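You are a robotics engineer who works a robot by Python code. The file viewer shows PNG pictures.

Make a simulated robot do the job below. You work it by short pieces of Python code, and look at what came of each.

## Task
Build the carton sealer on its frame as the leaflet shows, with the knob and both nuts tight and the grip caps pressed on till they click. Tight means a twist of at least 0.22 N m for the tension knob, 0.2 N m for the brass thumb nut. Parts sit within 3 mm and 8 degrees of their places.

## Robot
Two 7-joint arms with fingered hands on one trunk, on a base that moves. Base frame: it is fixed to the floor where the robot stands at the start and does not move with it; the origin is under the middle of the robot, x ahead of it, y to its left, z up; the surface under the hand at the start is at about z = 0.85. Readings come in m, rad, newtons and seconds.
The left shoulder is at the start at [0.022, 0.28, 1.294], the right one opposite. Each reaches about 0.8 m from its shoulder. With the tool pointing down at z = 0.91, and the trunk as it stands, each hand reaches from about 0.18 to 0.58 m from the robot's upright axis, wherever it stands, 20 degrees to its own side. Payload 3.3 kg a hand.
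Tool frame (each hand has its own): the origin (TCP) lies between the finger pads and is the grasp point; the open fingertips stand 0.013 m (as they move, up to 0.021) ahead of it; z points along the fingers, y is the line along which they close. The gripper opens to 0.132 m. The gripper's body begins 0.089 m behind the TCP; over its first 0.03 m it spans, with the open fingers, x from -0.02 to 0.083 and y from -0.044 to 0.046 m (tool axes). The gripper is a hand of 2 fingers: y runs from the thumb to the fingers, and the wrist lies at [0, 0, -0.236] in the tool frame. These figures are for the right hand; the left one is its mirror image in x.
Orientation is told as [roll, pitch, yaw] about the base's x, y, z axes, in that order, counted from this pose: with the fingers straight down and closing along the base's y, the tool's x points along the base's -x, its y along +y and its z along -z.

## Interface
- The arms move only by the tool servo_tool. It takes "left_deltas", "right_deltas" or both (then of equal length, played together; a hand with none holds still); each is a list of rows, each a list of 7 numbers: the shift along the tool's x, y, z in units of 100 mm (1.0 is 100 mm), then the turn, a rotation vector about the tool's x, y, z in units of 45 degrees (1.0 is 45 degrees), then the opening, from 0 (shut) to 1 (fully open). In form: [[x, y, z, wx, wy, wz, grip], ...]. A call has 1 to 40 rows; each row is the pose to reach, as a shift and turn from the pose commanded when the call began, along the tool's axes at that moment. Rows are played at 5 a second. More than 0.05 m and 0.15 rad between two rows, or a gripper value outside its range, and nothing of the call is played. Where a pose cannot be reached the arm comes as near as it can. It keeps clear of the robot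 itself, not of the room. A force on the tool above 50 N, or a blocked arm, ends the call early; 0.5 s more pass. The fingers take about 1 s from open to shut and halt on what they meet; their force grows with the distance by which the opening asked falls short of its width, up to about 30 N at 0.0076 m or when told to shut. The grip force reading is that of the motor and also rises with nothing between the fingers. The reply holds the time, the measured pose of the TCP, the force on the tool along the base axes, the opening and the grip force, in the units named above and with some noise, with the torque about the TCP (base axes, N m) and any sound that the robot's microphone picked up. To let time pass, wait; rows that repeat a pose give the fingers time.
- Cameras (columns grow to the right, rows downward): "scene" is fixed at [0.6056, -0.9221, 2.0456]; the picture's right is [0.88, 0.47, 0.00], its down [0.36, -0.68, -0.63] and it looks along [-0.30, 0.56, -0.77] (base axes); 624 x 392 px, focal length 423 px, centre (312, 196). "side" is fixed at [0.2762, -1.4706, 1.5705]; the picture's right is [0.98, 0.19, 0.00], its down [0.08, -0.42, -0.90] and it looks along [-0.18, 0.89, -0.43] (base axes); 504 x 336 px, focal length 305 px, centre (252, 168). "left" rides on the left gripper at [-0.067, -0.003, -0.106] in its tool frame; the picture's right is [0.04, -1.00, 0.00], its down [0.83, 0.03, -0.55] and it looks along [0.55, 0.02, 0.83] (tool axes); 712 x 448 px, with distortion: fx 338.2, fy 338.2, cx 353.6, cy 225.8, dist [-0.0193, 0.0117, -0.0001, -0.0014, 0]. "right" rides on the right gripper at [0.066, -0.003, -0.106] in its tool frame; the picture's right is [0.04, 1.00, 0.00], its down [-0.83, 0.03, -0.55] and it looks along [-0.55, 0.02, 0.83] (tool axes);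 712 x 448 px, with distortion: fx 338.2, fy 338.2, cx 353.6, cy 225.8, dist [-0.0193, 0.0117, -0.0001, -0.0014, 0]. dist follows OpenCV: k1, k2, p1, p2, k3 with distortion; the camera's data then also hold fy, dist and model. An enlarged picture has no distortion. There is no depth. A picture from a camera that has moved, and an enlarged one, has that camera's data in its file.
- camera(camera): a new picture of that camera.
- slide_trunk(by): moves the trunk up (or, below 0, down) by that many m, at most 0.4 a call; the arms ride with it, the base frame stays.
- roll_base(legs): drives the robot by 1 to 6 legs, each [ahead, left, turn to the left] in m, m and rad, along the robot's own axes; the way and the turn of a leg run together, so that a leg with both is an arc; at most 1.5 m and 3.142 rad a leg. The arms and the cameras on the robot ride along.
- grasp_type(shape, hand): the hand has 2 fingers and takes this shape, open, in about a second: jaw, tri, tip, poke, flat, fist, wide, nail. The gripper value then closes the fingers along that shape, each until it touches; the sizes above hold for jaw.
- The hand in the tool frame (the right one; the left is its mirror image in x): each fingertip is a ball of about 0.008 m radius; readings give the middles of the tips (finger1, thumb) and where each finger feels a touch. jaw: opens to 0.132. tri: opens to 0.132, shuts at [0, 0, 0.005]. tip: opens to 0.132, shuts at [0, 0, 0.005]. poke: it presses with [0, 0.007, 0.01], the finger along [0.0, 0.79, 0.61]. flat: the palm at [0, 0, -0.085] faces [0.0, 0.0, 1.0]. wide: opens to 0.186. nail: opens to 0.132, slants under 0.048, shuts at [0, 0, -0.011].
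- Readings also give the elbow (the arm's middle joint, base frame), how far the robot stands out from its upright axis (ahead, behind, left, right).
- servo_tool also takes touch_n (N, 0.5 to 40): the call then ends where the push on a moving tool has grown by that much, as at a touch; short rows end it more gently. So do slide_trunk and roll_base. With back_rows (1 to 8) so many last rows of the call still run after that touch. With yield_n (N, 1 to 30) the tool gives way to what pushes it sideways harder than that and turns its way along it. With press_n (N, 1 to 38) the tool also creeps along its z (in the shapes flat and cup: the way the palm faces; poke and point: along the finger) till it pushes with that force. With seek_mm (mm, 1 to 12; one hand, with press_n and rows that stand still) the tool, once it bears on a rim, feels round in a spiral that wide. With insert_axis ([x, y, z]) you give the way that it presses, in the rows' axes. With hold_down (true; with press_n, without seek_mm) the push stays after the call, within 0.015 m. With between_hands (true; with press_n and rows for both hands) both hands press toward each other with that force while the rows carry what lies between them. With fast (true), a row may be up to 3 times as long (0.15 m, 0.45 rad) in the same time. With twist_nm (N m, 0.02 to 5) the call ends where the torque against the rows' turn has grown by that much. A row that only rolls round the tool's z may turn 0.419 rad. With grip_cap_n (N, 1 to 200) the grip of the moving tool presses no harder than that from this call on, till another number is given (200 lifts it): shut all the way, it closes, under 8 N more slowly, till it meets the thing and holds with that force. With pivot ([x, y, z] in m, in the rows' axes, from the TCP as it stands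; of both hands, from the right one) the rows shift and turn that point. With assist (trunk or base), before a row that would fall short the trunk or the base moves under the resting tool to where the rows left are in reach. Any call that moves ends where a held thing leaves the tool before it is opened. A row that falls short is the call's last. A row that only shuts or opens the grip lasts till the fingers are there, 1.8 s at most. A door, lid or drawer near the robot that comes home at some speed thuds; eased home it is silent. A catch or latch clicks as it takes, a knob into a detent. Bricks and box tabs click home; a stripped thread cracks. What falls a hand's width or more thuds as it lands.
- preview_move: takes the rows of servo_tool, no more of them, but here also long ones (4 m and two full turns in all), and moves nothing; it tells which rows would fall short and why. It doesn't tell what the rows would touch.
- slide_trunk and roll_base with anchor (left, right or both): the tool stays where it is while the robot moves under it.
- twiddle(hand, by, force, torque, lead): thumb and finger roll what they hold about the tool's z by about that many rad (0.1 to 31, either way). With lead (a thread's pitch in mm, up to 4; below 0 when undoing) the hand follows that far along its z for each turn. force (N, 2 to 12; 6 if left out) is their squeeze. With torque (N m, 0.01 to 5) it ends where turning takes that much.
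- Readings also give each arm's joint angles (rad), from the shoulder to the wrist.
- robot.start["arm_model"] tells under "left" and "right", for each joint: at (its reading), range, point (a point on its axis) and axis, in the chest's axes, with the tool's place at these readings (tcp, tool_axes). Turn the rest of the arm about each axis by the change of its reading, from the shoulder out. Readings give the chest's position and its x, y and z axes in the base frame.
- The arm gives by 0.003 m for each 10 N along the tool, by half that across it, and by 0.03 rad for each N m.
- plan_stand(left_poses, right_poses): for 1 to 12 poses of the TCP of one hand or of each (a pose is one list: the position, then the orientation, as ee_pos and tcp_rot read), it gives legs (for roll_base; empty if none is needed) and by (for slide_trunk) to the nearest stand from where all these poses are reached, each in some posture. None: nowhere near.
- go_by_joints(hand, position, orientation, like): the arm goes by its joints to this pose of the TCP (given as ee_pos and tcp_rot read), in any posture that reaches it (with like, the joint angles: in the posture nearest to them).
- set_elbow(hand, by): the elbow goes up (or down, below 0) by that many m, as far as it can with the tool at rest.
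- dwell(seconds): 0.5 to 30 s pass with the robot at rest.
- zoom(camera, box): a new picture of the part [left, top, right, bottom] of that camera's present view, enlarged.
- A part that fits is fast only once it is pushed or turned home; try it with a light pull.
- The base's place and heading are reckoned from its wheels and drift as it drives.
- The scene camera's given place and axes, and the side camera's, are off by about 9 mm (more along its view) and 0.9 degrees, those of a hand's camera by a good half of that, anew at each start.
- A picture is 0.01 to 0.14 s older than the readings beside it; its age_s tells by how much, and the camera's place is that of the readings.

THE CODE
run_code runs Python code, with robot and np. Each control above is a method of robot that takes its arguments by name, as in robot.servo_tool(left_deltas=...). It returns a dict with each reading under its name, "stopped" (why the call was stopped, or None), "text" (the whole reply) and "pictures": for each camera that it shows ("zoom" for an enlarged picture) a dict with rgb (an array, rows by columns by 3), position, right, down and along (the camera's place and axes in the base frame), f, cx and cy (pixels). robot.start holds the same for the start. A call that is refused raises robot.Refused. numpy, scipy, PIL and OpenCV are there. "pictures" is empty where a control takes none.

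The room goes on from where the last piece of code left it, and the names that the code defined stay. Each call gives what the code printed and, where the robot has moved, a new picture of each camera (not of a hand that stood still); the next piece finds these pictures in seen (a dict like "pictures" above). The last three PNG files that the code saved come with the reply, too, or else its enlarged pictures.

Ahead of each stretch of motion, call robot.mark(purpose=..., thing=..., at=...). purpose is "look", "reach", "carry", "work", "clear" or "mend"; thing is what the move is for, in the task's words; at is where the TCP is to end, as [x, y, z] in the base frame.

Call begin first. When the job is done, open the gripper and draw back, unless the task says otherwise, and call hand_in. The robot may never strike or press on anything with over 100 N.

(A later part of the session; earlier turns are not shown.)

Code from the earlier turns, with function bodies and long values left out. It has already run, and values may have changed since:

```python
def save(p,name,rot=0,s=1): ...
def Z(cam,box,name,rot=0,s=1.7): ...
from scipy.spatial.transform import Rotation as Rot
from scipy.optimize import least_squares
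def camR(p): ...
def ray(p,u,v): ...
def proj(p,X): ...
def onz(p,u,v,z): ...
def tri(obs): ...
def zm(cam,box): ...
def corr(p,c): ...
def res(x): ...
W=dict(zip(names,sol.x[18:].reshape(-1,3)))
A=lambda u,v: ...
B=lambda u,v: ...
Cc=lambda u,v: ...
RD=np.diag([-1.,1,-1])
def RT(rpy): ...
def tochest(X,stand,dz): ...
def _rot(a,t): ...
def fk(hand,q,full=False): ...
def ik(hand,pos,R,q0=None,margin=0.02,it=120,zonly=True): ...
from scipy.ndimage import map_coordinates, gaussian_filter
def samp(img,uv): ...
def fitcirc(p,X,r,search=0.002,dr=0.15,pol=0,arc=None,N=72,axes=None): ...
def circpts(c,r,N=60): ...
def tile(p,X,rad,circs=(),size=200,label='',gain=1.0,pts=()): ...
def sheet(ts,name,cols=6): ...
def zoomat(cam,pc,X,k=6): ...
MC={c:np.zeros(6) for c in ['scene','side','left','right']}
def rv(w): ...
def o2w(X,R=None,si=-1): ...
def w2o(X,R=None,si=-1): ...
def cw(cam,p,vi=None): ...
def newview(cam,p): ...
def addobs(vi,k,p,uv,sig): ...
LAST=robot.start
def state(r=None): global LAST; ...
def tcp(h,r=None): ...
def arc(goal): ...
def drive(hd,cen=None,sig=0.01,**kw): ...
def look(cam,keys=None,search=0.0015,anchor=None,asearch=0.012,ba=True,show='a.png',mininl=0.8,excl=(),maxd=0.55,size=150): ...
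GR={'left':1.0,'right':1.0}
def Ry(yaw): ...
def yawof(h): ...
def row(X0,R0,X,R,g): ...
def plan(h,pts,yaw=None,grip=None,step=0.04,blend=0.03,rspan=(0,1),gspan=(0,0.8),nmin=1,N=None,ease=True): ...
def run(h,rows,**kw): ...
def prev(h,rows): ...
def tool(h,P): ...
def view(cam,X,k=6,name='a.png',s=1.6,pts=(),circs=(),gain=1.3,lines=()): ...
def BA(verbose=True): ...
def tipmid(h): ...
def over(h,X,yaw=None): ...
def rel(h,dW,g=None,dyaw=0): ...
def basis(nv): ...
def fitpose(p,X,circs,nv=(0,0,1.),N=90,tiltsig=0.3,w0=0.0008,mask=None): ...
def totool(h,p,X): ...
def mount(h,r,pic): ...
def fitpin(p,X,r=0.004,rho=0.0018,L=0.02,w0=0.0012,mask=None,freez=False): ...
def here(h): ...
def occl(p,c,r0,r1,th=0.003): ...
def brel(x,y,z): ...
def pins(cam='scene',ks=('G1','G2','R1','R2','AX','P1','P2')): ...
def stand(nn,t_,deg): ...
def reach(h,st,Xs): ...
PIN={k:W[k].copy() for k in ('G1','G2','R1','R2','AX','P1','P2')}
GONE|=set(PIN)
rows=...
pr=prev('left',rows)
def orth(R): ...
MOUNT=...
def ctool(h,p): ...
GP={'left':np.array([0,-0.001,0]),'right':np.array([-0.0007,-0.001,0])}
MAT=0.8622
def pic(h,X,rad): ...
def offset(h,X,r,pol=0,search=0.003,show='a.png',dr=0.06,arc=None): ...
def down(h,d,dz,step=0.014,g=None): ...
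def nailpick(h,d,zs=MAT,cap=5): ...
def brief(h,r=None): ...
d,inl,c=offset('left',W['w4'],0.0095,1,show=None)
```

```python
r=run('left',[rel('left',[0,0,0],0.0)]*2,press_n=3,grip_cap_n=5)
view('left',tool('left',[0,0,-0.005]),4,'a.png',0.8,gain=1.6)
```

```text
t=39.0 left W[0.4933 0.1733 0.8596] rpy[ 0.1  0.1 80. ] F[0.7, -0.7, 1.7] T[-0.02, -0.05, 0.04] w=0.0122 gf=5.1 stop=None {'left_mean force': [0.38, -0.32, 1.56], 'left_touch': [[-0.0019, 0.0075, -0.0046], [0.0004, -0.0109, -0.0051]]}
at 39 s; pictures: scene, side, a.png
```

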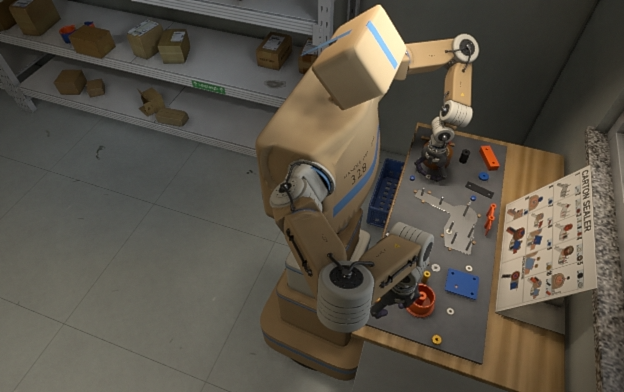

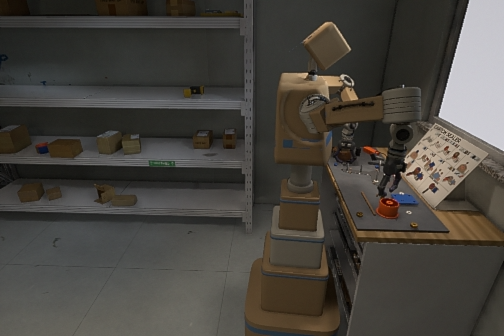

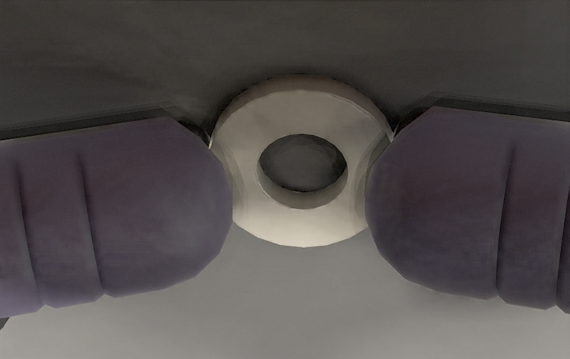

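```python
_plan=plan
def plan(h,pts,yaw=None,grip=None,step=0.04,blend=0.03,rspan=(0,1),gspan=(0,0.8),lead=(),g0=None,ease=True):
    X0,R0=tcp(h); g0=GR[h] if g0 is None else g0; g1=g0 if grip is None else grip
    rows=[row(X0,R0,X0+[0,0,z],R0,g0) for z in lead]; Xs=X0+[0,0,lead[-1] if len(lead) else 0]
    P=[Xs]+[np.array(p,float) for p in pts]; R1=R0 if yaw is None else Ry(yaw); Q=[P[0]]
    for i in range(1,len(P)-1):
        a,b=P[i-1]-P[i],P[i+1]-P[i]; la,lb=np.linalg.norm(a),np.linalg.norm(b); d=min(blend,la/(1 if i==1 else 2),lb/(1.3 if i==len(P)-2 else 2))
        for u in np.linspace(0,1,12): Q.append(P[i]+(1-u)**2*a/la*d+u**2*b/lb*d)
    Q.append(P[-1]); Q=np.array(Q); s=np.r_[0,np.cumsum(np.linalg.norm(np.diff(Q,axis=0),axis=1))]+np.arange(len(Q))*1e-9
    w=Rot.from_matrix(R0.T@R1).as_rotvec(); ang=np.linalg.norm(w); n_=1
    def prof(n_):
        v=np.ones(n_)
        if ease and n_>=4: v[0]=0.55;v[-1]=0.35;v[-2]=0.7
        return np.cumsum(v)/v.sum()
    while True:
        du=np.diff(np.r_[0,prof(n_)]).max()
        if du*s[-1]<=min(step*1.05,0.049)+1e-9 and min(1,du/(rspan[1]-rspan[0]))*ang<=0.147: break
        n_+=1
    for u in prof(n_):
        X=np.array([np.interp(u*s[-1],s,Q[:,j]) for j in range(3)]); f=lambda sp:float(np.clip((u-sp[0])/(sp[1]-sp[0]),0,1))
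        rows.append(row(X0,R0,X,R0@rv(w*f(rspan)),g0+(g1-g0)*f(gspan)))
    return rows
def go(h,rows,**kw):
    pr=robot.preview_move(**{h+'_deltas':rows})
    if 'every row' not in pr['text']: print(pr['text']); raise RuntimeError('out of reach')
    return run(h,rows,**kw)
def xy(X,z): return np.array([X[0],X[1],z])
def mark(p,t,X): robot.mark(purpose=p,thing=t,at=[round(float(v),4) for v in w2o(X)])
def align(h,pin,circs,zt,ro,th=0.003,show='a.png',L=0.025,nv=(0,0,1),pol0=0,guess=None):
    """held ring and round-ended pin in one picture; returns pin - ring"""
    Xt=tcp(h)[0]; p=pic(h,(Xt+PIN[pin])/2,max(ro,0.012)+0.014); Xt,R=ctool(h,p)
    c0=Xt+R@(GP[h]+[0,0,zt] if guess is None else guess); c0=fitcirc(p,c0+[0,0,circs[0][1]],circs[0][0],0.003,0.06,pol0)[0]-[0,0,circs[0][1]]
    c,nv,inl=fitpose(p,c0,circs,nv); m=occl(p,c,circs[0][0],ro,th)
    if pin[0] in 'RG': Xp,i2=fitpin(p,PIN[pin],L=L,w0=0.002,mask=m)
    else: Xp,_,i2,_=fitcirc(p,PIN[pin],0.003,0.002,0.05,0)
    print('held',(R.T@(c-Xt)*1000).round(1),'tilt',np.degrees(nv[:2]).round(1),round(inl,2),'pin',Xp,round(i2,2),'d',((Xp-c)*1000).round(1))
    if show: save(tile(p,(c+Xp)/2,max(ro,0.012)+0.01,[(c+o*nv,r) for r,o,_ in circs]+[(Xp,0.0023 if pin[0] in 'RG' else 0.003)],size=420,gain=1.6),show)
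    return Xp-c
GONE.add('w4'); X=tcp('left')[0]
mark('carry','white washer',xy(PIN['R2'],0.88))
go('left',plan('left',[xy(X,0.965),xy(PIN['R2'],0.975),xy(PIN['R2'],0.942)],yaw=-15,lead=(0.008,0.016,0.026),blend=0.05,rspan=(0.1,0.95)))
print(LAST['left_joint angles'])
WC=[(0.00455,0,0),(0.0095,0,0)]
d=align('left','R2',WC,-0.0048,0.0095)
```

```text
t=43.6 left W[ 0.6542 -0.064   0.9413] rpy[  0.1  -0.3 -14.8] F[-0.7, 0.1, -0.4] T[0.0, -0.01, 0.02] w=0.0098 gf=5.1 stop=None {'left_touch': [[-0.0022, 0.0063, -0.0032], [0.0002, -0.0093, -0.0028]]}
[1.758, -0.066, -2.094, 1.391, -1.07, 0.258, -1.993]
held [-0.7 -2.2 -3.9] tilt [-0.2  3.7] 0.7 pin [ 0.6552 -0.0648  0.9264] 0.6 d [  0.8   1.2 -19. ]
at 44 s; pictures: scene, left, side, a.png
```

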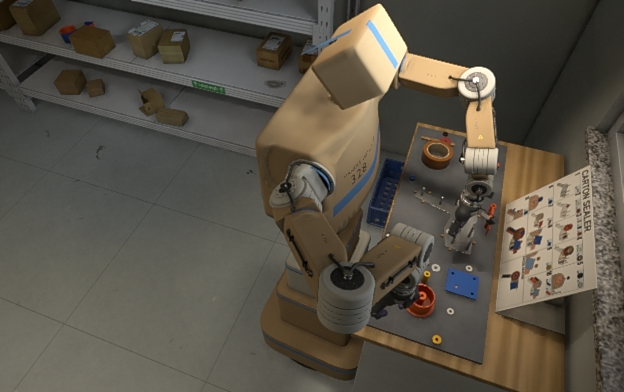

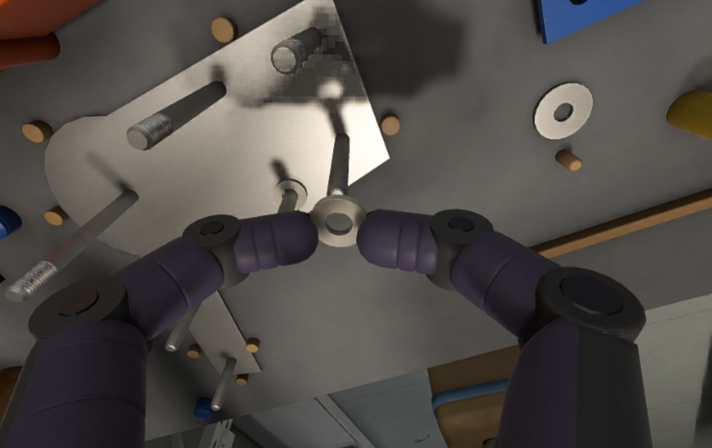

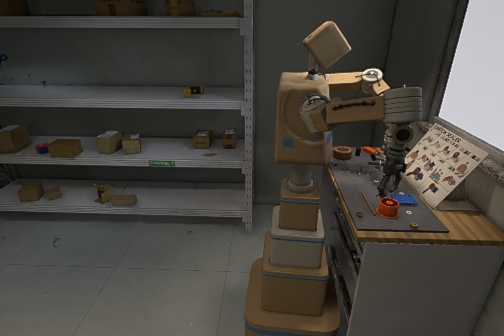

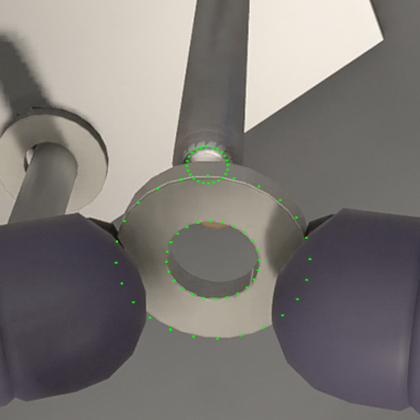

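```python
def slide(h,d,gap,dz,touch=4,**kw):
    """correct sideways, come down gap to the tip, then on to dz in all"""
    zs=[-gap*0.3,-gap*0.6,-gap+0.002,-gap-0.001,-gap-0.004]; zs=[z for z in zs if z>dz+0.001]
    zs+=list(np.linspace(zs[-1],dz,max(2,int(np.ceil((zs[-1]-dz)/0.005))+1))[1:])
    return run(h,[rel(h,[d[0],d[1],z]) for z in zs],touch_n=touch,**kw)
z=tcp('left')[0][2]
slide('left',d,-d[2]-0.003,0.868-z)
view('left',tool('left',[0,0,0.0]),3,'a.png',1.0)
```

```text
t=47.3 left W[ 0.6561 -0.063   0.8678] rpy[  0.1  -0.3 -14.8] F[1.0, 0.4, 0.7] T[0.01, 0.0, -0.01] w=0.0108 gf=5.2 stop=None {'left_touch': [[-0.0011, 0.0075, -0.0038], [-0.0003, -0.0107, -0.0045]]}
at 47 s; pictures: scene, left, side, a.png
```

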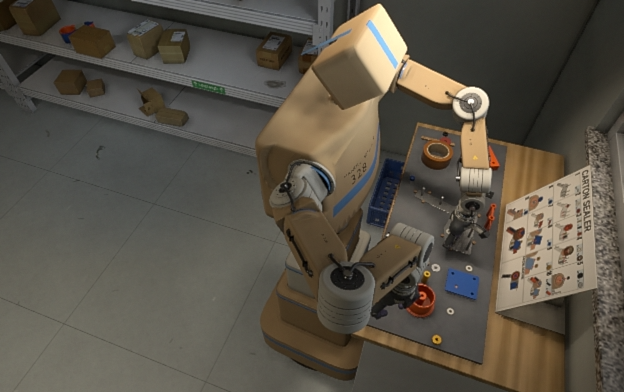

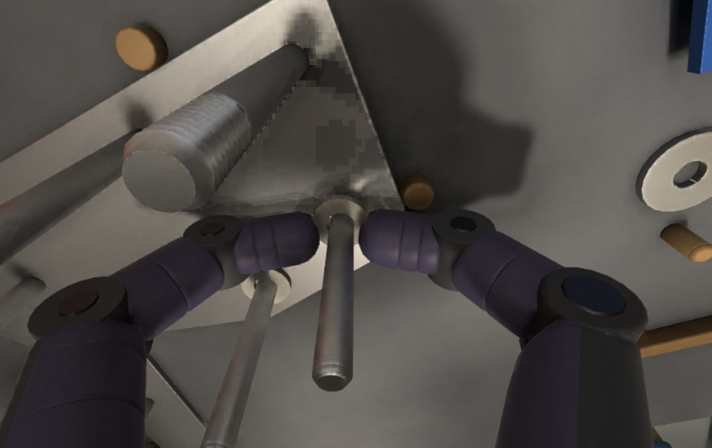

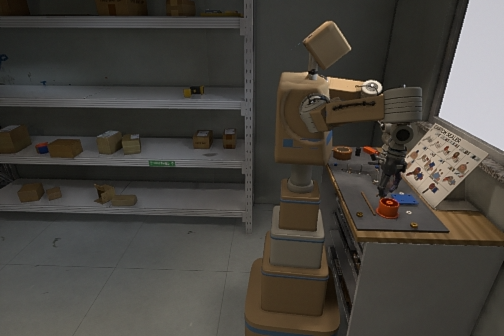

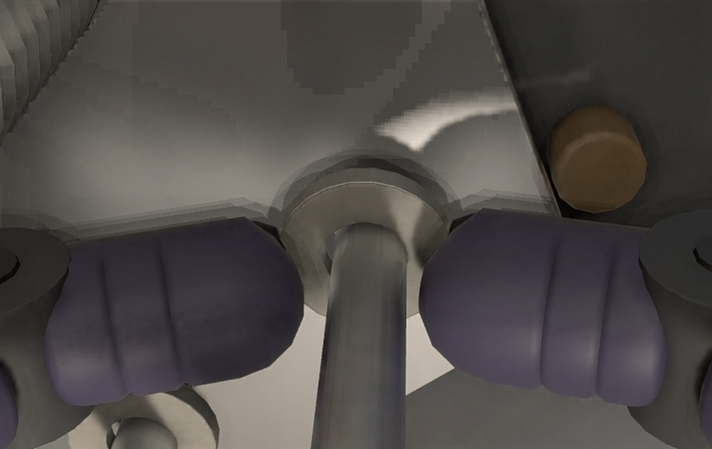

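```python
print(W['disc'],W['spring'],W['tape'],W['blk'])
X=tcp('left')[0]; g=0.024/0.132
mark('clear','white washer',xy(X,0.97))
run('left',[rel('left',[0,0,0],g),rel('left',[0,0,0.004],g),rel('left',[0,0,0.025],g),rel('left',[0,0,0.055],g),rel('left',[0,0,0.085],g)])
mark('reach','red disc',W['disc'])
go('left',plan('left',[xy(X,0.985),xy(W['disc'],0.975),xy(W['disc'],0.925)],yaw=65,grip=0.046/0.132,step=0.045,blend=0.05,rspan=(0.1,0.85),gspan=(0.15,0.7)))
look('left',anchor=['disc'],asearch=0.005,search=0.002,show='b.png')
print(W['disc'],W['spring'],LAST['left_fingertips'])
view('left',W['disc'],2.5,'a.png',1.3,circs=[(W['disc'],0.022)],gain=1.6)
```

```text
[0.4944 0.3765 0.8729] [0.4815 0.4227 0.8703] [0.4896 0.2731 0.9105] [0.5839 0.3141 0.9104]
t=49.4 left W[ 0.6543 -0.0646  0.9528] rpy[  0.1  -0.5 -14.9] F[1.5, -0.3, 0.3] T[0.0, 0.03, 0.01] w=0.0228 gf=0.1 stop=None {}
t=53.4 left W[0.4979 0.3767 0.926 ] rpy[ 0.3 -0.1 64.9] F[0.7, 1.2, -0.1] T[-0.03, -0.01, 0.01] w=0.0478 gf=0.0 stop=None {}
anchor disc [ 0.8 -0.8  0. ] 44.1 0.96
left view 13 ['blk', 'bpA', 'disc', 'tape']
BA med 0.25 out [] drift [-4.1  1.  -0.  -0.   0.  -3.3] view [-0.4  0.1 -0.1  0.2  0.4 -0.9]
[0.4947 0.3761 0.8732] [0.4818 0.4222 0.8705] [[0.0002, 0.0314, -0.0108], [-0.0001, -0.032, -0.0109]]
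at 53 s; pictures: scene, left, side, b.png, a.png
```

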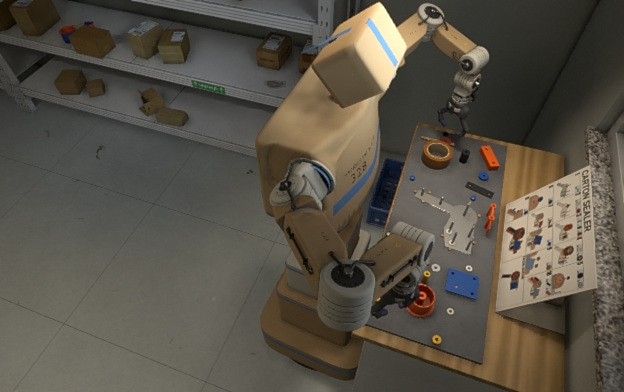

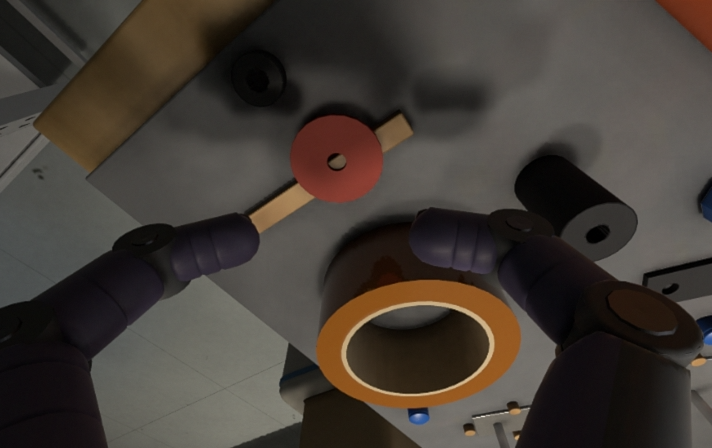

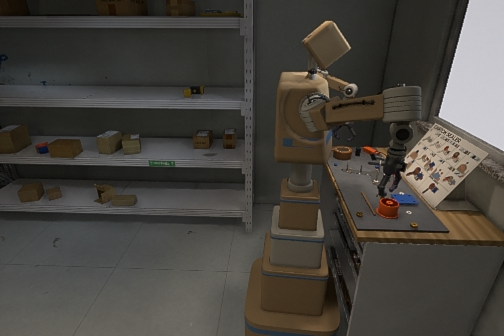

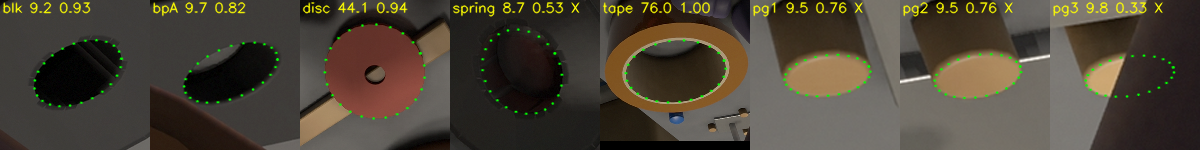

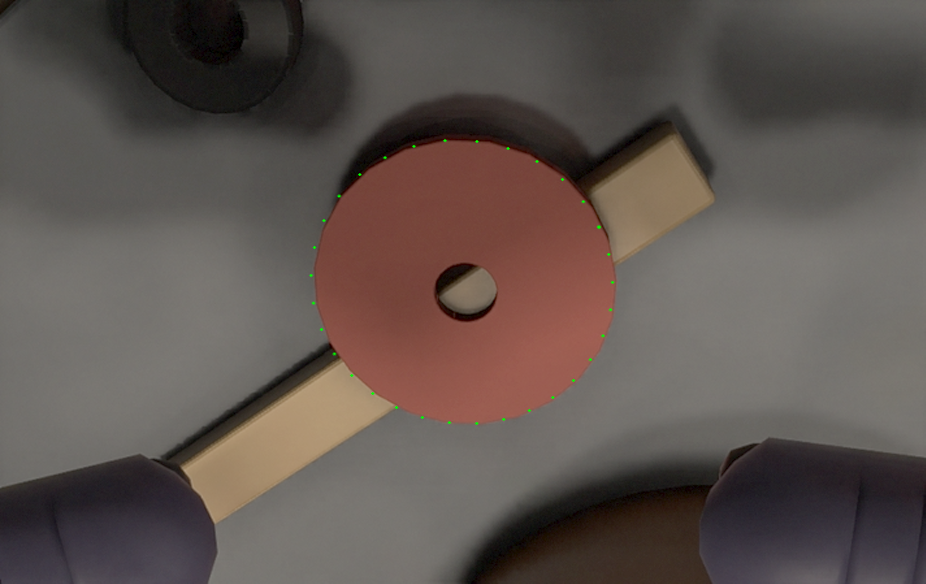

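```python
d,inl,c=offset('left',W['disc'],0.022,0,show=None,dr=0.02)
mark('reach','red disc',xy(W['disc'],0.866))
run('left',down('left',d,0.8662-tcp('left')[0][2],step=0.02))
d,inl,c=offset('left',W['disc'],0.0045,-1,show=None,dr=0.1)
view('left',W['disc'],2.5,'a.png',1.3,circs=[(W['disc'],0.022)],gain=1.6)
```

```text
part [0.4951 0.3758 0.8732] dia 43.99 inl 0.94 d [ -2.8  -0.6 -53.7]
t=54.5 left W[0.4931 0.3756 0.8666] rpy[ 0.3  0.  64.9] F[0.0, 0.3, 1.7] T[0.02, -0.01, 0.03] w=0.044 gf=0.0 stop=None {'left_touch': [None, [-0.0039, -0.0259, -0.0043]]}
part [0.4944 0.3763 0.8732] dia 9.23 inl 0.74 d [ 1.  -1.   6.5]
at 55 s; pictures: scene, left, side, a.png
```

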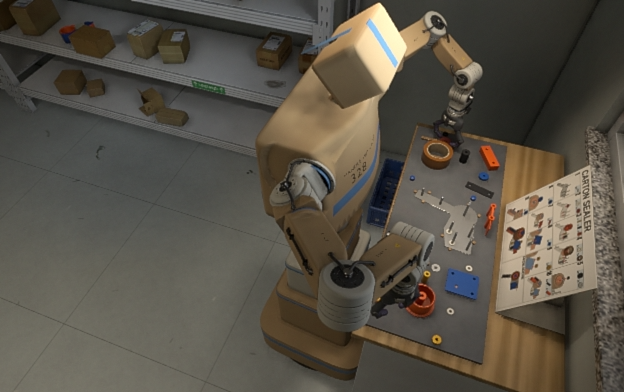

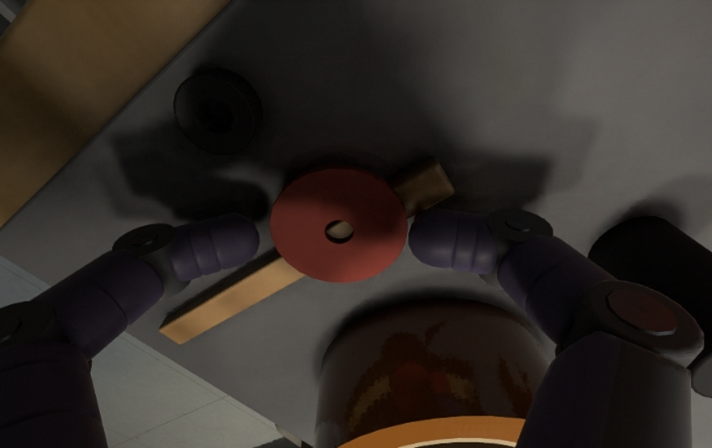

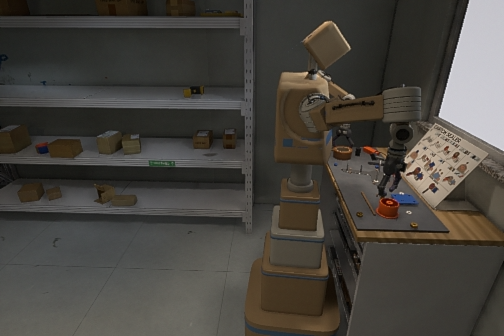

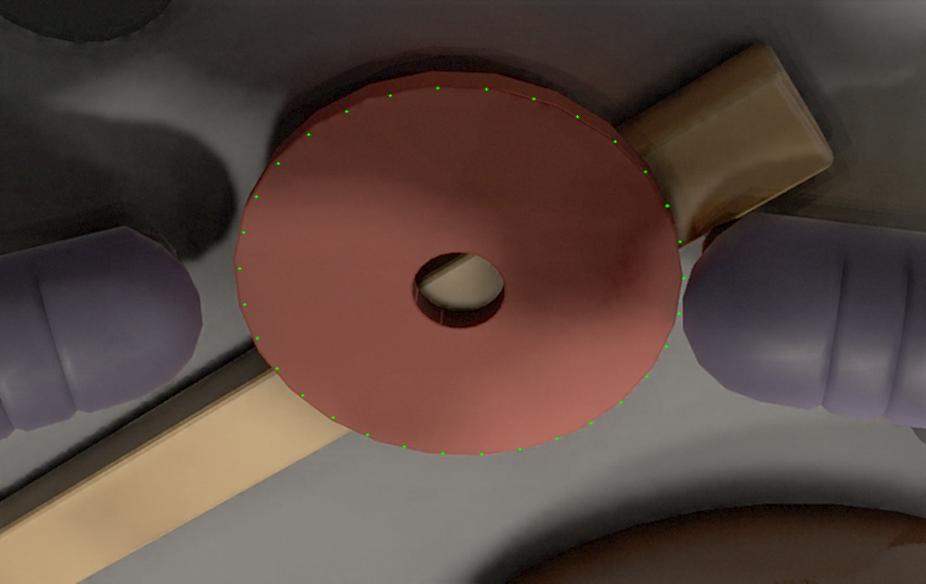

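```python
dd=[d[0],d[1],0]
r=run('left',[rel('left',dd)]+[rel('left',dd,0.0)]*5,grip_cap_n=5)
view('left',W['disc'],2.5,'a.png',1.0,gain=1.6)
```

```text
t=56.2 left W[0.4931 0.375  0.8665] rpy[ 0.3 -0.1 64.9] F[-0.2, 0.3, 3.0] T[-0.02, 0.03, -0.02] w=0.0366 gf=5.1 stop=None {'left_mean force': [-0.29, 0.22, 2.08], 'left_touch': [[-0.0007, 0.0216, -0.0065], [0.0044, -0.021, -0.0053]]}
at 56 s; pictures: scene, left, side, a.png
```

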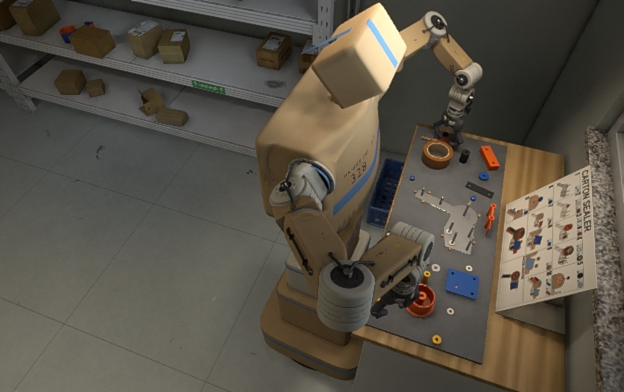

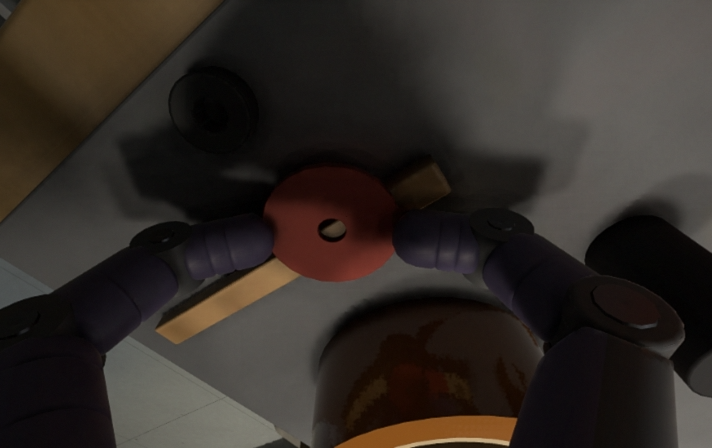

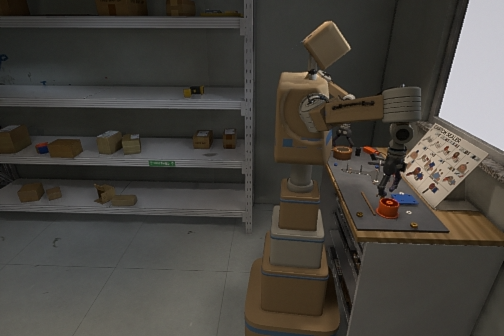

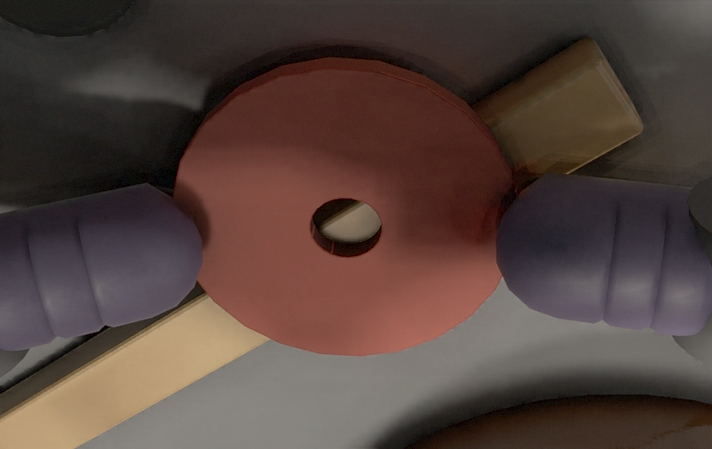

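```python
GONE.add('disc'); X=tcp('left')[0]
def held(h): t=LAST.get(h+'_touch'); return bool(t) and all(v is not None for v in t) and LAST[h+'_grip_force']>2
mark('carry','red disc',xy(PIN['AX'],0.872))
run('left',[rel('left',[0,0,z]) for z in (0.008,0.016,0.026)])
assert held('left')
go('left',plan('left',[xy(X,0.975),xy(PIN['AX'],1.0),xy(PIN['AX'],0.992)],yaw=4,blend=0.06,rspan=(0.15,0.95)))
DC=[(0.00455,0,0),(0.022,0,0)]
print(PIN['AX'],W['AX'])
d=align('left','AX',DC,-0.005,0.022)
```

```text
t=57.2 left W[0.4934 0.3747 0.8921] rpy[ 0.2 -0.1 64.9] F[-0.1, -0.2, 0.6] T[-0.01, -0.02, 0.01] w=0.0346 gf=5.1 stop=None {'left_touch': [[0.0009, 0.0215, -0.0038], [-0.002, -0.02, -0.0039]]}
t=60.8 left W[0.6626 0.0635 0.9938] rpy[-0.2  0.3  3.9] F[-0.7, 0.1, 0.3] T[0.03, -0.03, 0.01] w=0.0346 gf=4.9 stop=None {'left_touch': [[0.0005, 0.0204, -0.0036], [-0.0012, -0.0201, -0.0037]]}
[0.6592 0.0611 0.9462] [0.6586 0.0608 0.9462]
held [ 1.9 -0.7 -5. ] tilt [-1.  0.] 0.61 pin [0.6614 0.0607 0.9462] 0.36 d [  1.8  -0.4 -52.3]
at 61 s; pictures: scene, left, side, a.png
```

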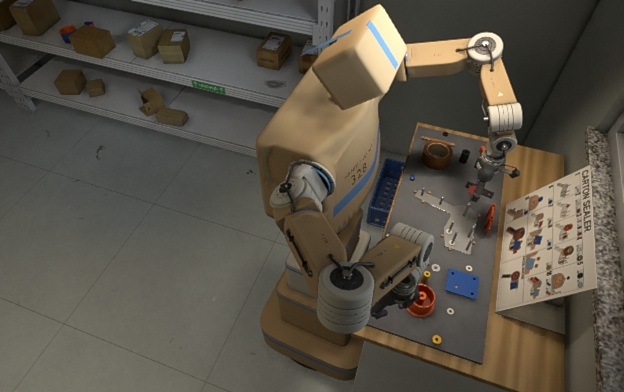

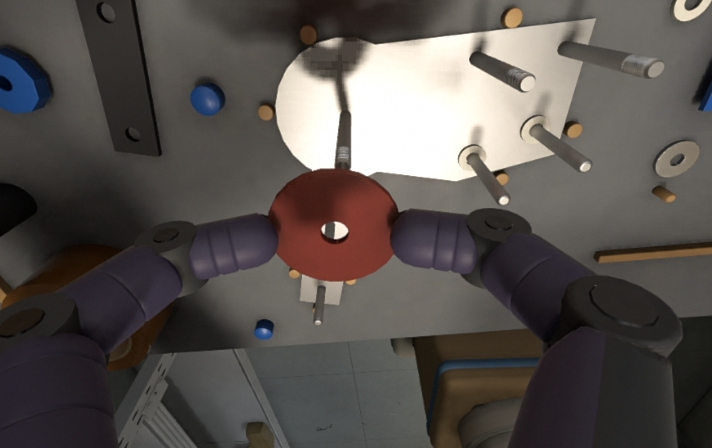

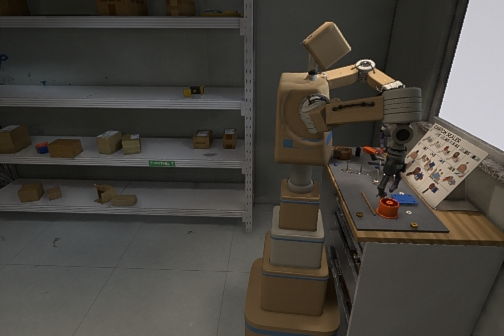

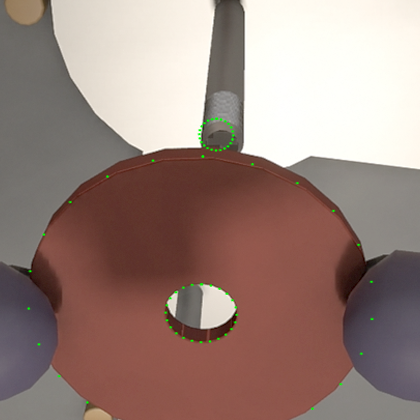

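```python
FZ=0.8642
def fitshaft(p,X,z0,z1,r=0.004,w0=0.002,mask=None,foot=True):
    """upright pin from its two sides between z0 and z1 and the near arc of its foot at z0"""
    X=np.array(X,float); img=gaussian_filter(np.sqrt(p['rgb'].astype(np.float32)/255),(1,1,0)); px=np.linalg.norm(X-p['position'])/p['f']; up=np.array([0,0,1.]); H,Wd=img.shape[:2]
    for w in (w0,w0/2,max(w0/4,2.5*px)):
        hz=(X-p['position'])*[1,1,0]; D=np.linalg.norm(hz); hz/=D; sd=np.cross(up,hz); P=[];Nn=[]; be=np.arcsin(r/D)
        for z in np.linspace(z0+0.002,z1,24):
            for s in(1,-1): nn=s*np.cos(be)*sd-np.sin(be)*hz; P.append(xy(X,z)+r*nn);Nn.append(nn)
        if foot:
            for a in np.linspace(-1.1,1.1,24): nn=-np.cos(a)*hz+np.sin(a)*sd; P.append(xy(X,z0)+r*nn);Nn.append(nn)
        P=np.array(P);Nn=np.array(Nn); s=np.linspace(-w,w,41); Q=P[:,None]+s[None,:,None]*Nn[:,None]; hh=max(px*.7,s[1]-s[0])
        g=np.linalg.norm(samp(img,proj(p,Q-Nn[:,None]*hh))-samp(img,proj(p,Q+Nn[:,None]*hh)),axis=-1); i=g.argmax(1); u=proj(p,P); ok=(i>0)&(i<40)&np.all((u>3)&(u<[Wd-3,H-3]),1)
        if mask is not None: ok&=mask(P)
        ds=s[i]; so=least_squares(lambda x:np.r_[(Nn[ok,:2]@x[:2]+x[2]-ds[ok])/px,x[2]/0.00005,x[:2]/0.003],[0,0,0],loss='cauchy',f_scale=1.0,x_scale=1e-3); X[:2]+=so.x[:2]
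    return X,float((np.abs(so.fun[:-3])<1.5).sum()/len(P))
def align2(h,pin,circs,zt,ro,th=0.003,z0=FZ,show='a.png',pol0=0,guess=None,foot=True,ztop=None):
    Xt=tcp(h)[0]; p=pic(h,tool(h,[0,0,zt]),ro+0.006); Xt,R=ctool(h,p)
    c0=Xt+R@(GP[h]+[0,0,zt] if guess is None else guess); c0=fitcirc(p,c0+[0,0,circs[0][1]],circs[0][0],0.003,0.06,pol0)[0]-[0,0,circs[0][1]]
    c,nv,inl=fitpose(p,c0,circs); z1=ztop or PIN[pin][2]-0.018
    q=pic(h,xy(PIN[pin],(z0+z1)/2),0.02); Xp,i2=fitshaft(q,PIN[pin],z0,z1,mask=occl(q,c,0,ro,th),foot=foot)
    print('held',(R.T@(c-Xt)*1000).round(1),'tilt',np.degrees(nv[:2]).round(1),round(inl,2),'pin',Xp,round(i2,2),'d',((Xp-c)*1000).round(1))
    if show: sheet([tile(p,c,ro+0.004,[(c+o*nv,r) for r,o,_ in circs],size=330,gain=1.6),tile(q,xy(Xp,(z0+z1)/2),0.018,[(xy(Xp,z0),0.004),(xy(Xp,z1),0.004)],size=330,gain=1.6)],show)
    return Xp-c
d=align2('left','AX',DC,-0.005,0.022)
look('left',search=0.002,show='b.png')
for k in ('P1','P2','R1','R2'):
    p=pic('left',PIN[k],0.01); c,rr,inl,_=fitcirc(p,PIN[k],0.003 if k[0]=='P' else 0.0023,0.002,0.08,0); print(k,PIN[k],c,round(rr*2000,2),inl)
```

```text
held [ 1.8 -0.7 -5. ] tilt [-1.  0.] 0.64 pin [0.659  0.0596 0.9462] 0.88 d [ -0.6  -1.5 -52.3]
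left view 14 ['sw', 'bpB', 'pg6', 'pg7']
BA med 0.25 out [] drift [-4.   1.1 -0.  -0.   0.  -3.3] view [-0.1  0.5  0.2  1.   0.2 -0.1]
P1 [ 0.6971 -0.0165  0.9383] [ 0.6969 -0.0176  0.9383] 5.95 0.8472222222222222
P2 [ 0.7047 -0.0681  0.9383] [ 0.7046 -0.0691  0.9383] 5.94 1.0
R1 [ 0.6339 -0.0289  0.9264] [ 0.6337 -0.0303  0.9264] 4.9 0.5
R2 [ 0.6557 -0.0662  0.9264] [ 0.6553 -0.068   0.9264] 4.26 0.7916666666666666
at 61 s; pictures: a.png, b.png
```

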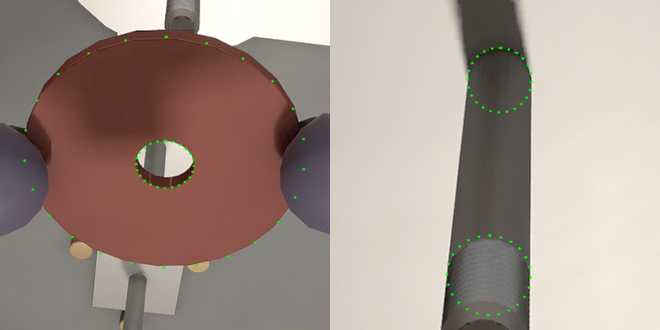

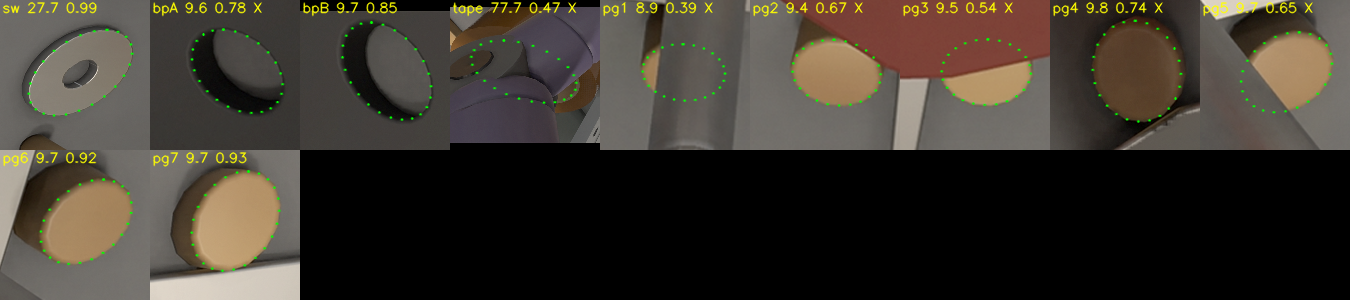

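```python
z=tcp('left')[0][2]; gap=-d[2]-0.003
run('left',down('left',d,-(gap-0.006),step=0.018))
z=tcp('left')[0][2]
r=run('left',[rel('left',[0,0,zz]) for zz in [-0.003,-0.006,-0.009,-0.012]+list(np.linspace(-0.017,0.872-z,13))],touch_n=3.5)
view('left',tool('left',[0,0,0.0]),2.5,'a.png',1.0)
```

```text
t=61.8 left W[0.6598 0.0612 0.9507] rpy[-0.1  0.4  4. ] F[0.4, -0.7, 0.2] T[-0.04, 0.03, -0.05] w=0.0346 gf=4.4 stop=None {'left_touch': [[-0.0003, 0.0199, -0.0043], [-0.0009, -0.0209, -0.0039]]}
t=64.0 left W[0.6607 0.0603 0.928 ] rpy[-0.2  0.4  4. ] F[-0.4, 0.1, -0.7] T[-0.02, 0.01, 0.01] w=0.035 gf=4.4 stop=stopped in row 8 (left hand): the force on the tool changed by as much as was asked; the commanded pose now li {'left_touch': [[0.0002, 0.0197, -0.004], [-0.0001, -0.0203, -0.0051]]}
at 64 s; pictures: scene, left, side, a.png
```

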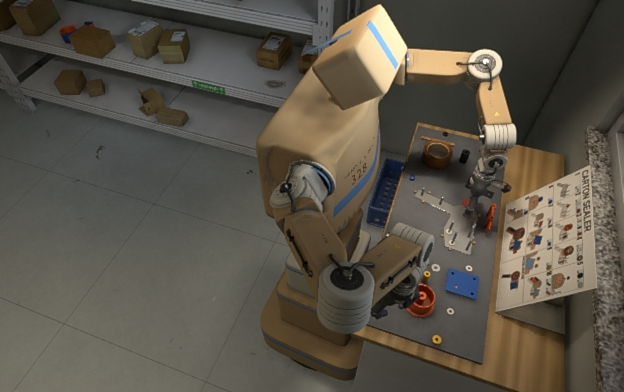

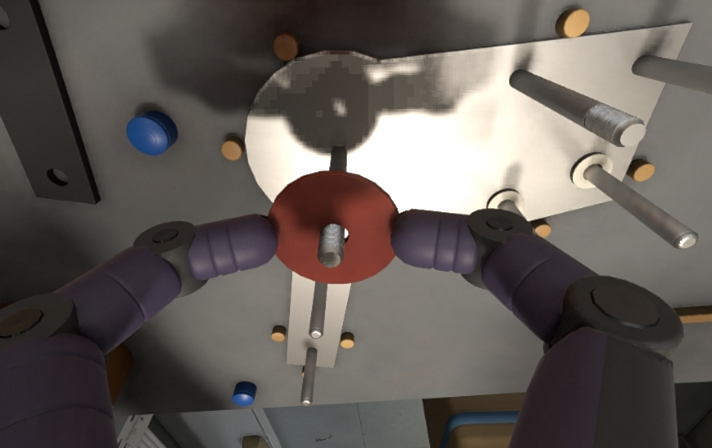

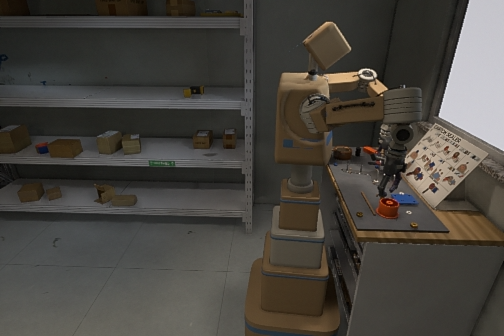

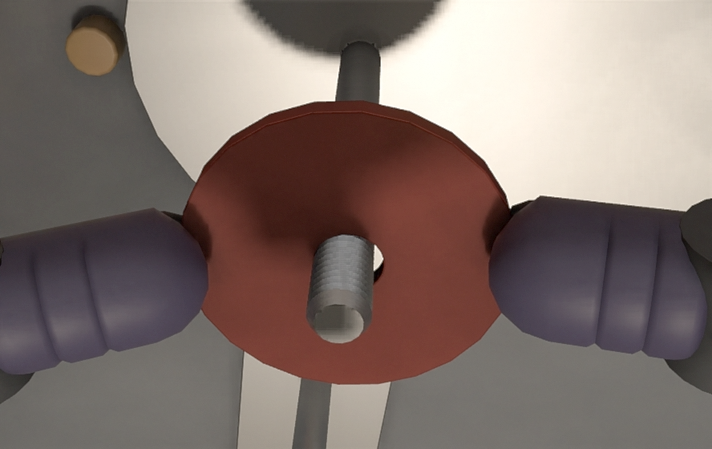

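```python
z=tcp('left')[0][2]
r=run('left',[rel('left',[0,0.0006,zz]) for zz in [0,-0.003]+list(np.linspace(-0.008,0.871-z,11))],touch_n=5)
view('left',tool('left',[0,0,0.0]),2,'a.png',1.0)
```

```text
t=67.1 left W[0.66   0.0617 0.8704] rpy[-0.2  0.4  4. ] F[1.6, -2.0, -0.1] T[-0.04, -0.04, -0.03] w=0.0331 gf=4.5 stop=None {'left_touch': [[-0.0002, 0.0206, -0.0038], [0.0003, -0.0203, -0.0038]]}
at 67 s; pictures: scene, left, side, a.png
```

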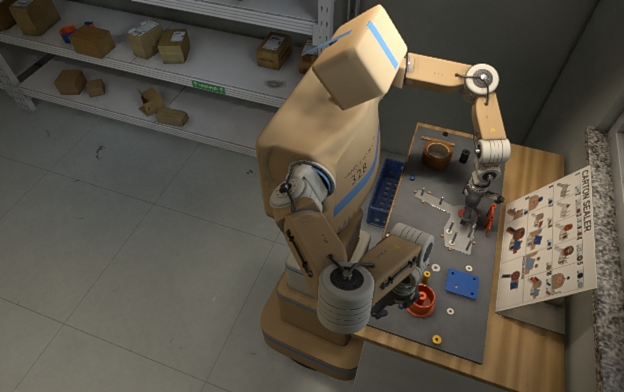

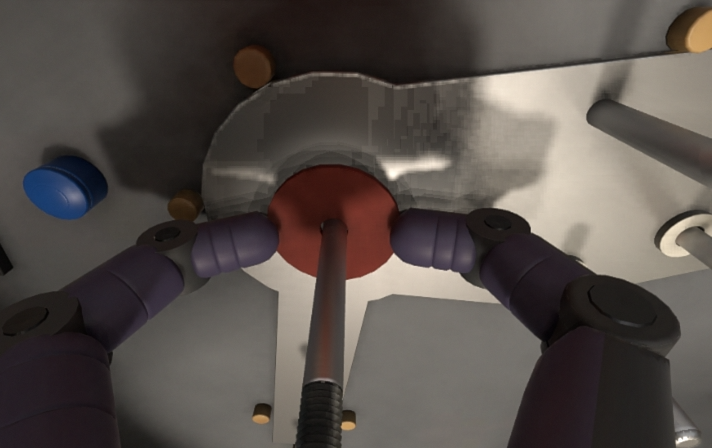

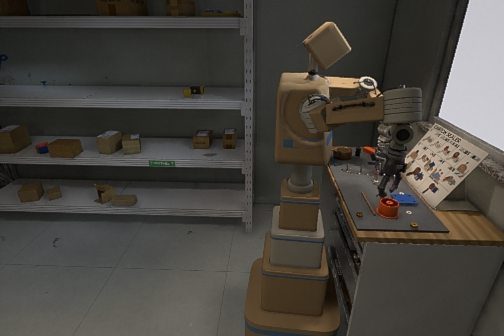

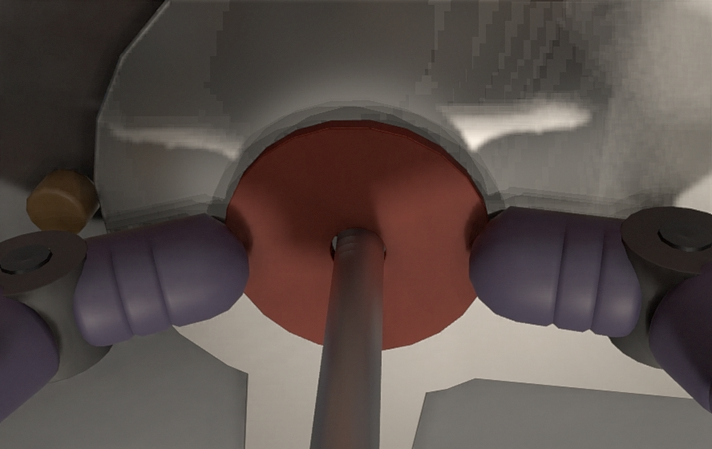

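```python
X=tcp('left')[0]; g=0.046/0.132
mark('clear','red disc',xy(X,0.99))
run('left',[rel('left',[0,0,0],g),rel('left',[0,0,0.003],g)]+[rel('left',[0,0,z],g) for z in (0.02,0.055,0.09,0.115)])
def shape(h,s): r=state(robot.grasp_type(shape=s,hand=h)); GR[h]=1.0; return r
mark('reach','black roller',xy(W['blk'],0.897))
shape('left','jaw')
go('left',plan('left',[xy(W['blk'],0.99),xy(W['blk'],0.94)],yaw=-15,grip=0.046/0.132,step=0.045,blend=0.05,gspan=(0,0.75)))
print(LAST['left_fingertips'])
d,inl,c=offset('left',W['blk'],0.014,0,dr=0.15,show='b.png')
view('scene',PIN['R1']-[0,0,0.04],5,'a.png',1.4)
```

```text
t=69.4 left W[0.66   0.0624 0.9863] rpy[-0.3  0.3  3.9] F[0.1, 0.4, -0.3] T[-0.01, 0.01, -0.01] w=0.0494 gf=0.1 stop=None {}
t=72.3 left W[0.5843 0.3155 0.9379] rpy[  0.2  -0.3 -14.9] F[0.6, 0.2, -0.5] T[-0.01, 0.0, 0.01] w=0.0477 gf=4.7 stop=None {}
[[0.0002, 0.0256, 0.0046], [0.0005, -0.0358, 0.0044]]
part [0.5832 0.312  0.9105] dia 30.06 inl 0.78 d [  0.2  -1.8 -27.9]
at 72 s; pictures: scene, left, side, b.png, a.png
```

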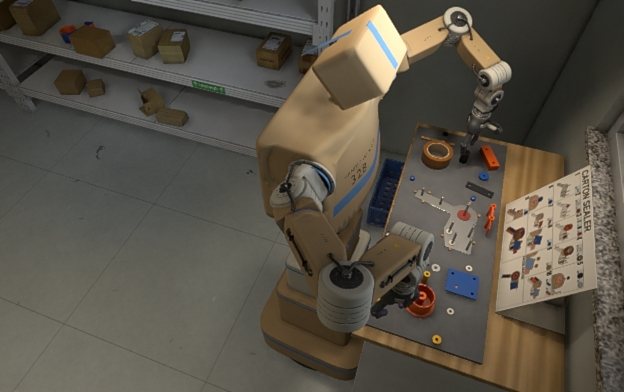

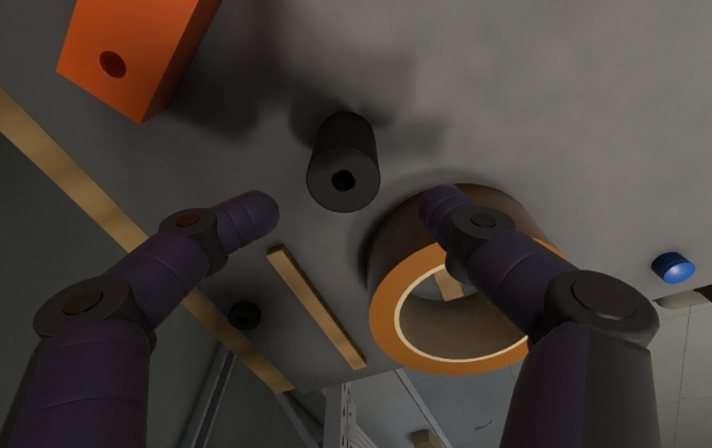

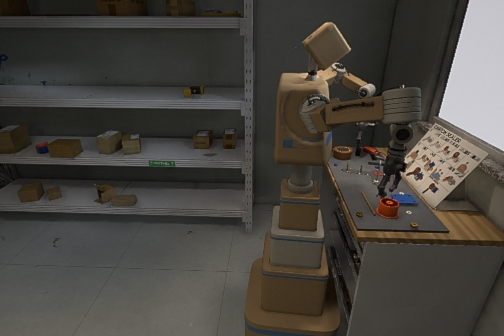

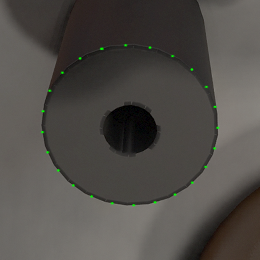

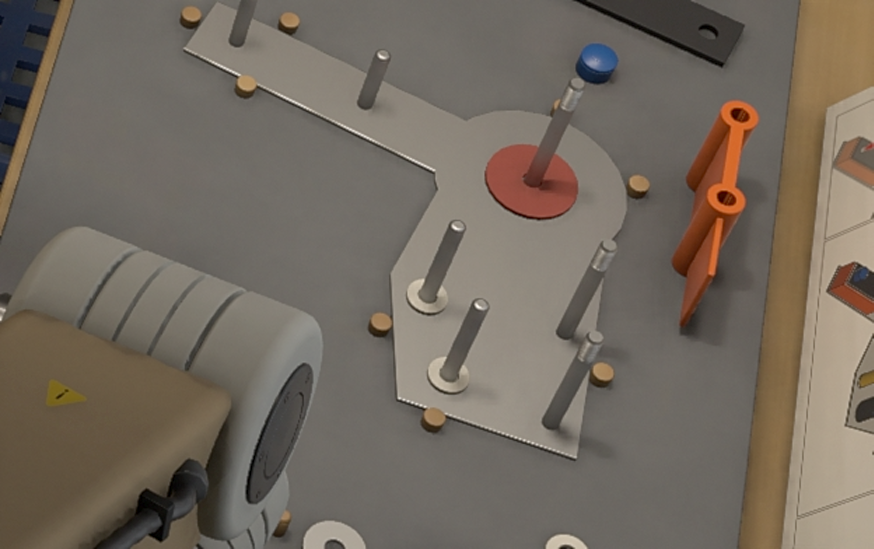

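```python
run('left',down('left',d,0.897-tcp('left')[0][2],step=0.016),grip_cap_n=14)
print(LAST['left_fingertips'])
d,inl,c=offset('left',W['blk'],0.015,0,dr=0.03,show=None)
view('left',tool('left',[0,0,0.0]),2,'a.png',1.2,gain=1.8,pts=[tool('left',f) for f in LAST['left_fingertips']])
```

```text
t=74.2 left W[0.5841 0.3106 0.898 ] rpy[  0.1  -0.3 -14.9] F[-0.4, -0.3, -0.5] T[-0.02, -0.03, 0.0] w=0.0453 gf=0.1 stop=None {}
[[0.0, 0.0314, 0.0049], [0.0002, -0.0303, 0.0052]]
part [0.5829 0.3129 0.9105] dia 29.75 inl 0.93 d [-0.3  1.5 13.2]
at 74 s; pictures: scene, left, side, a.png
```

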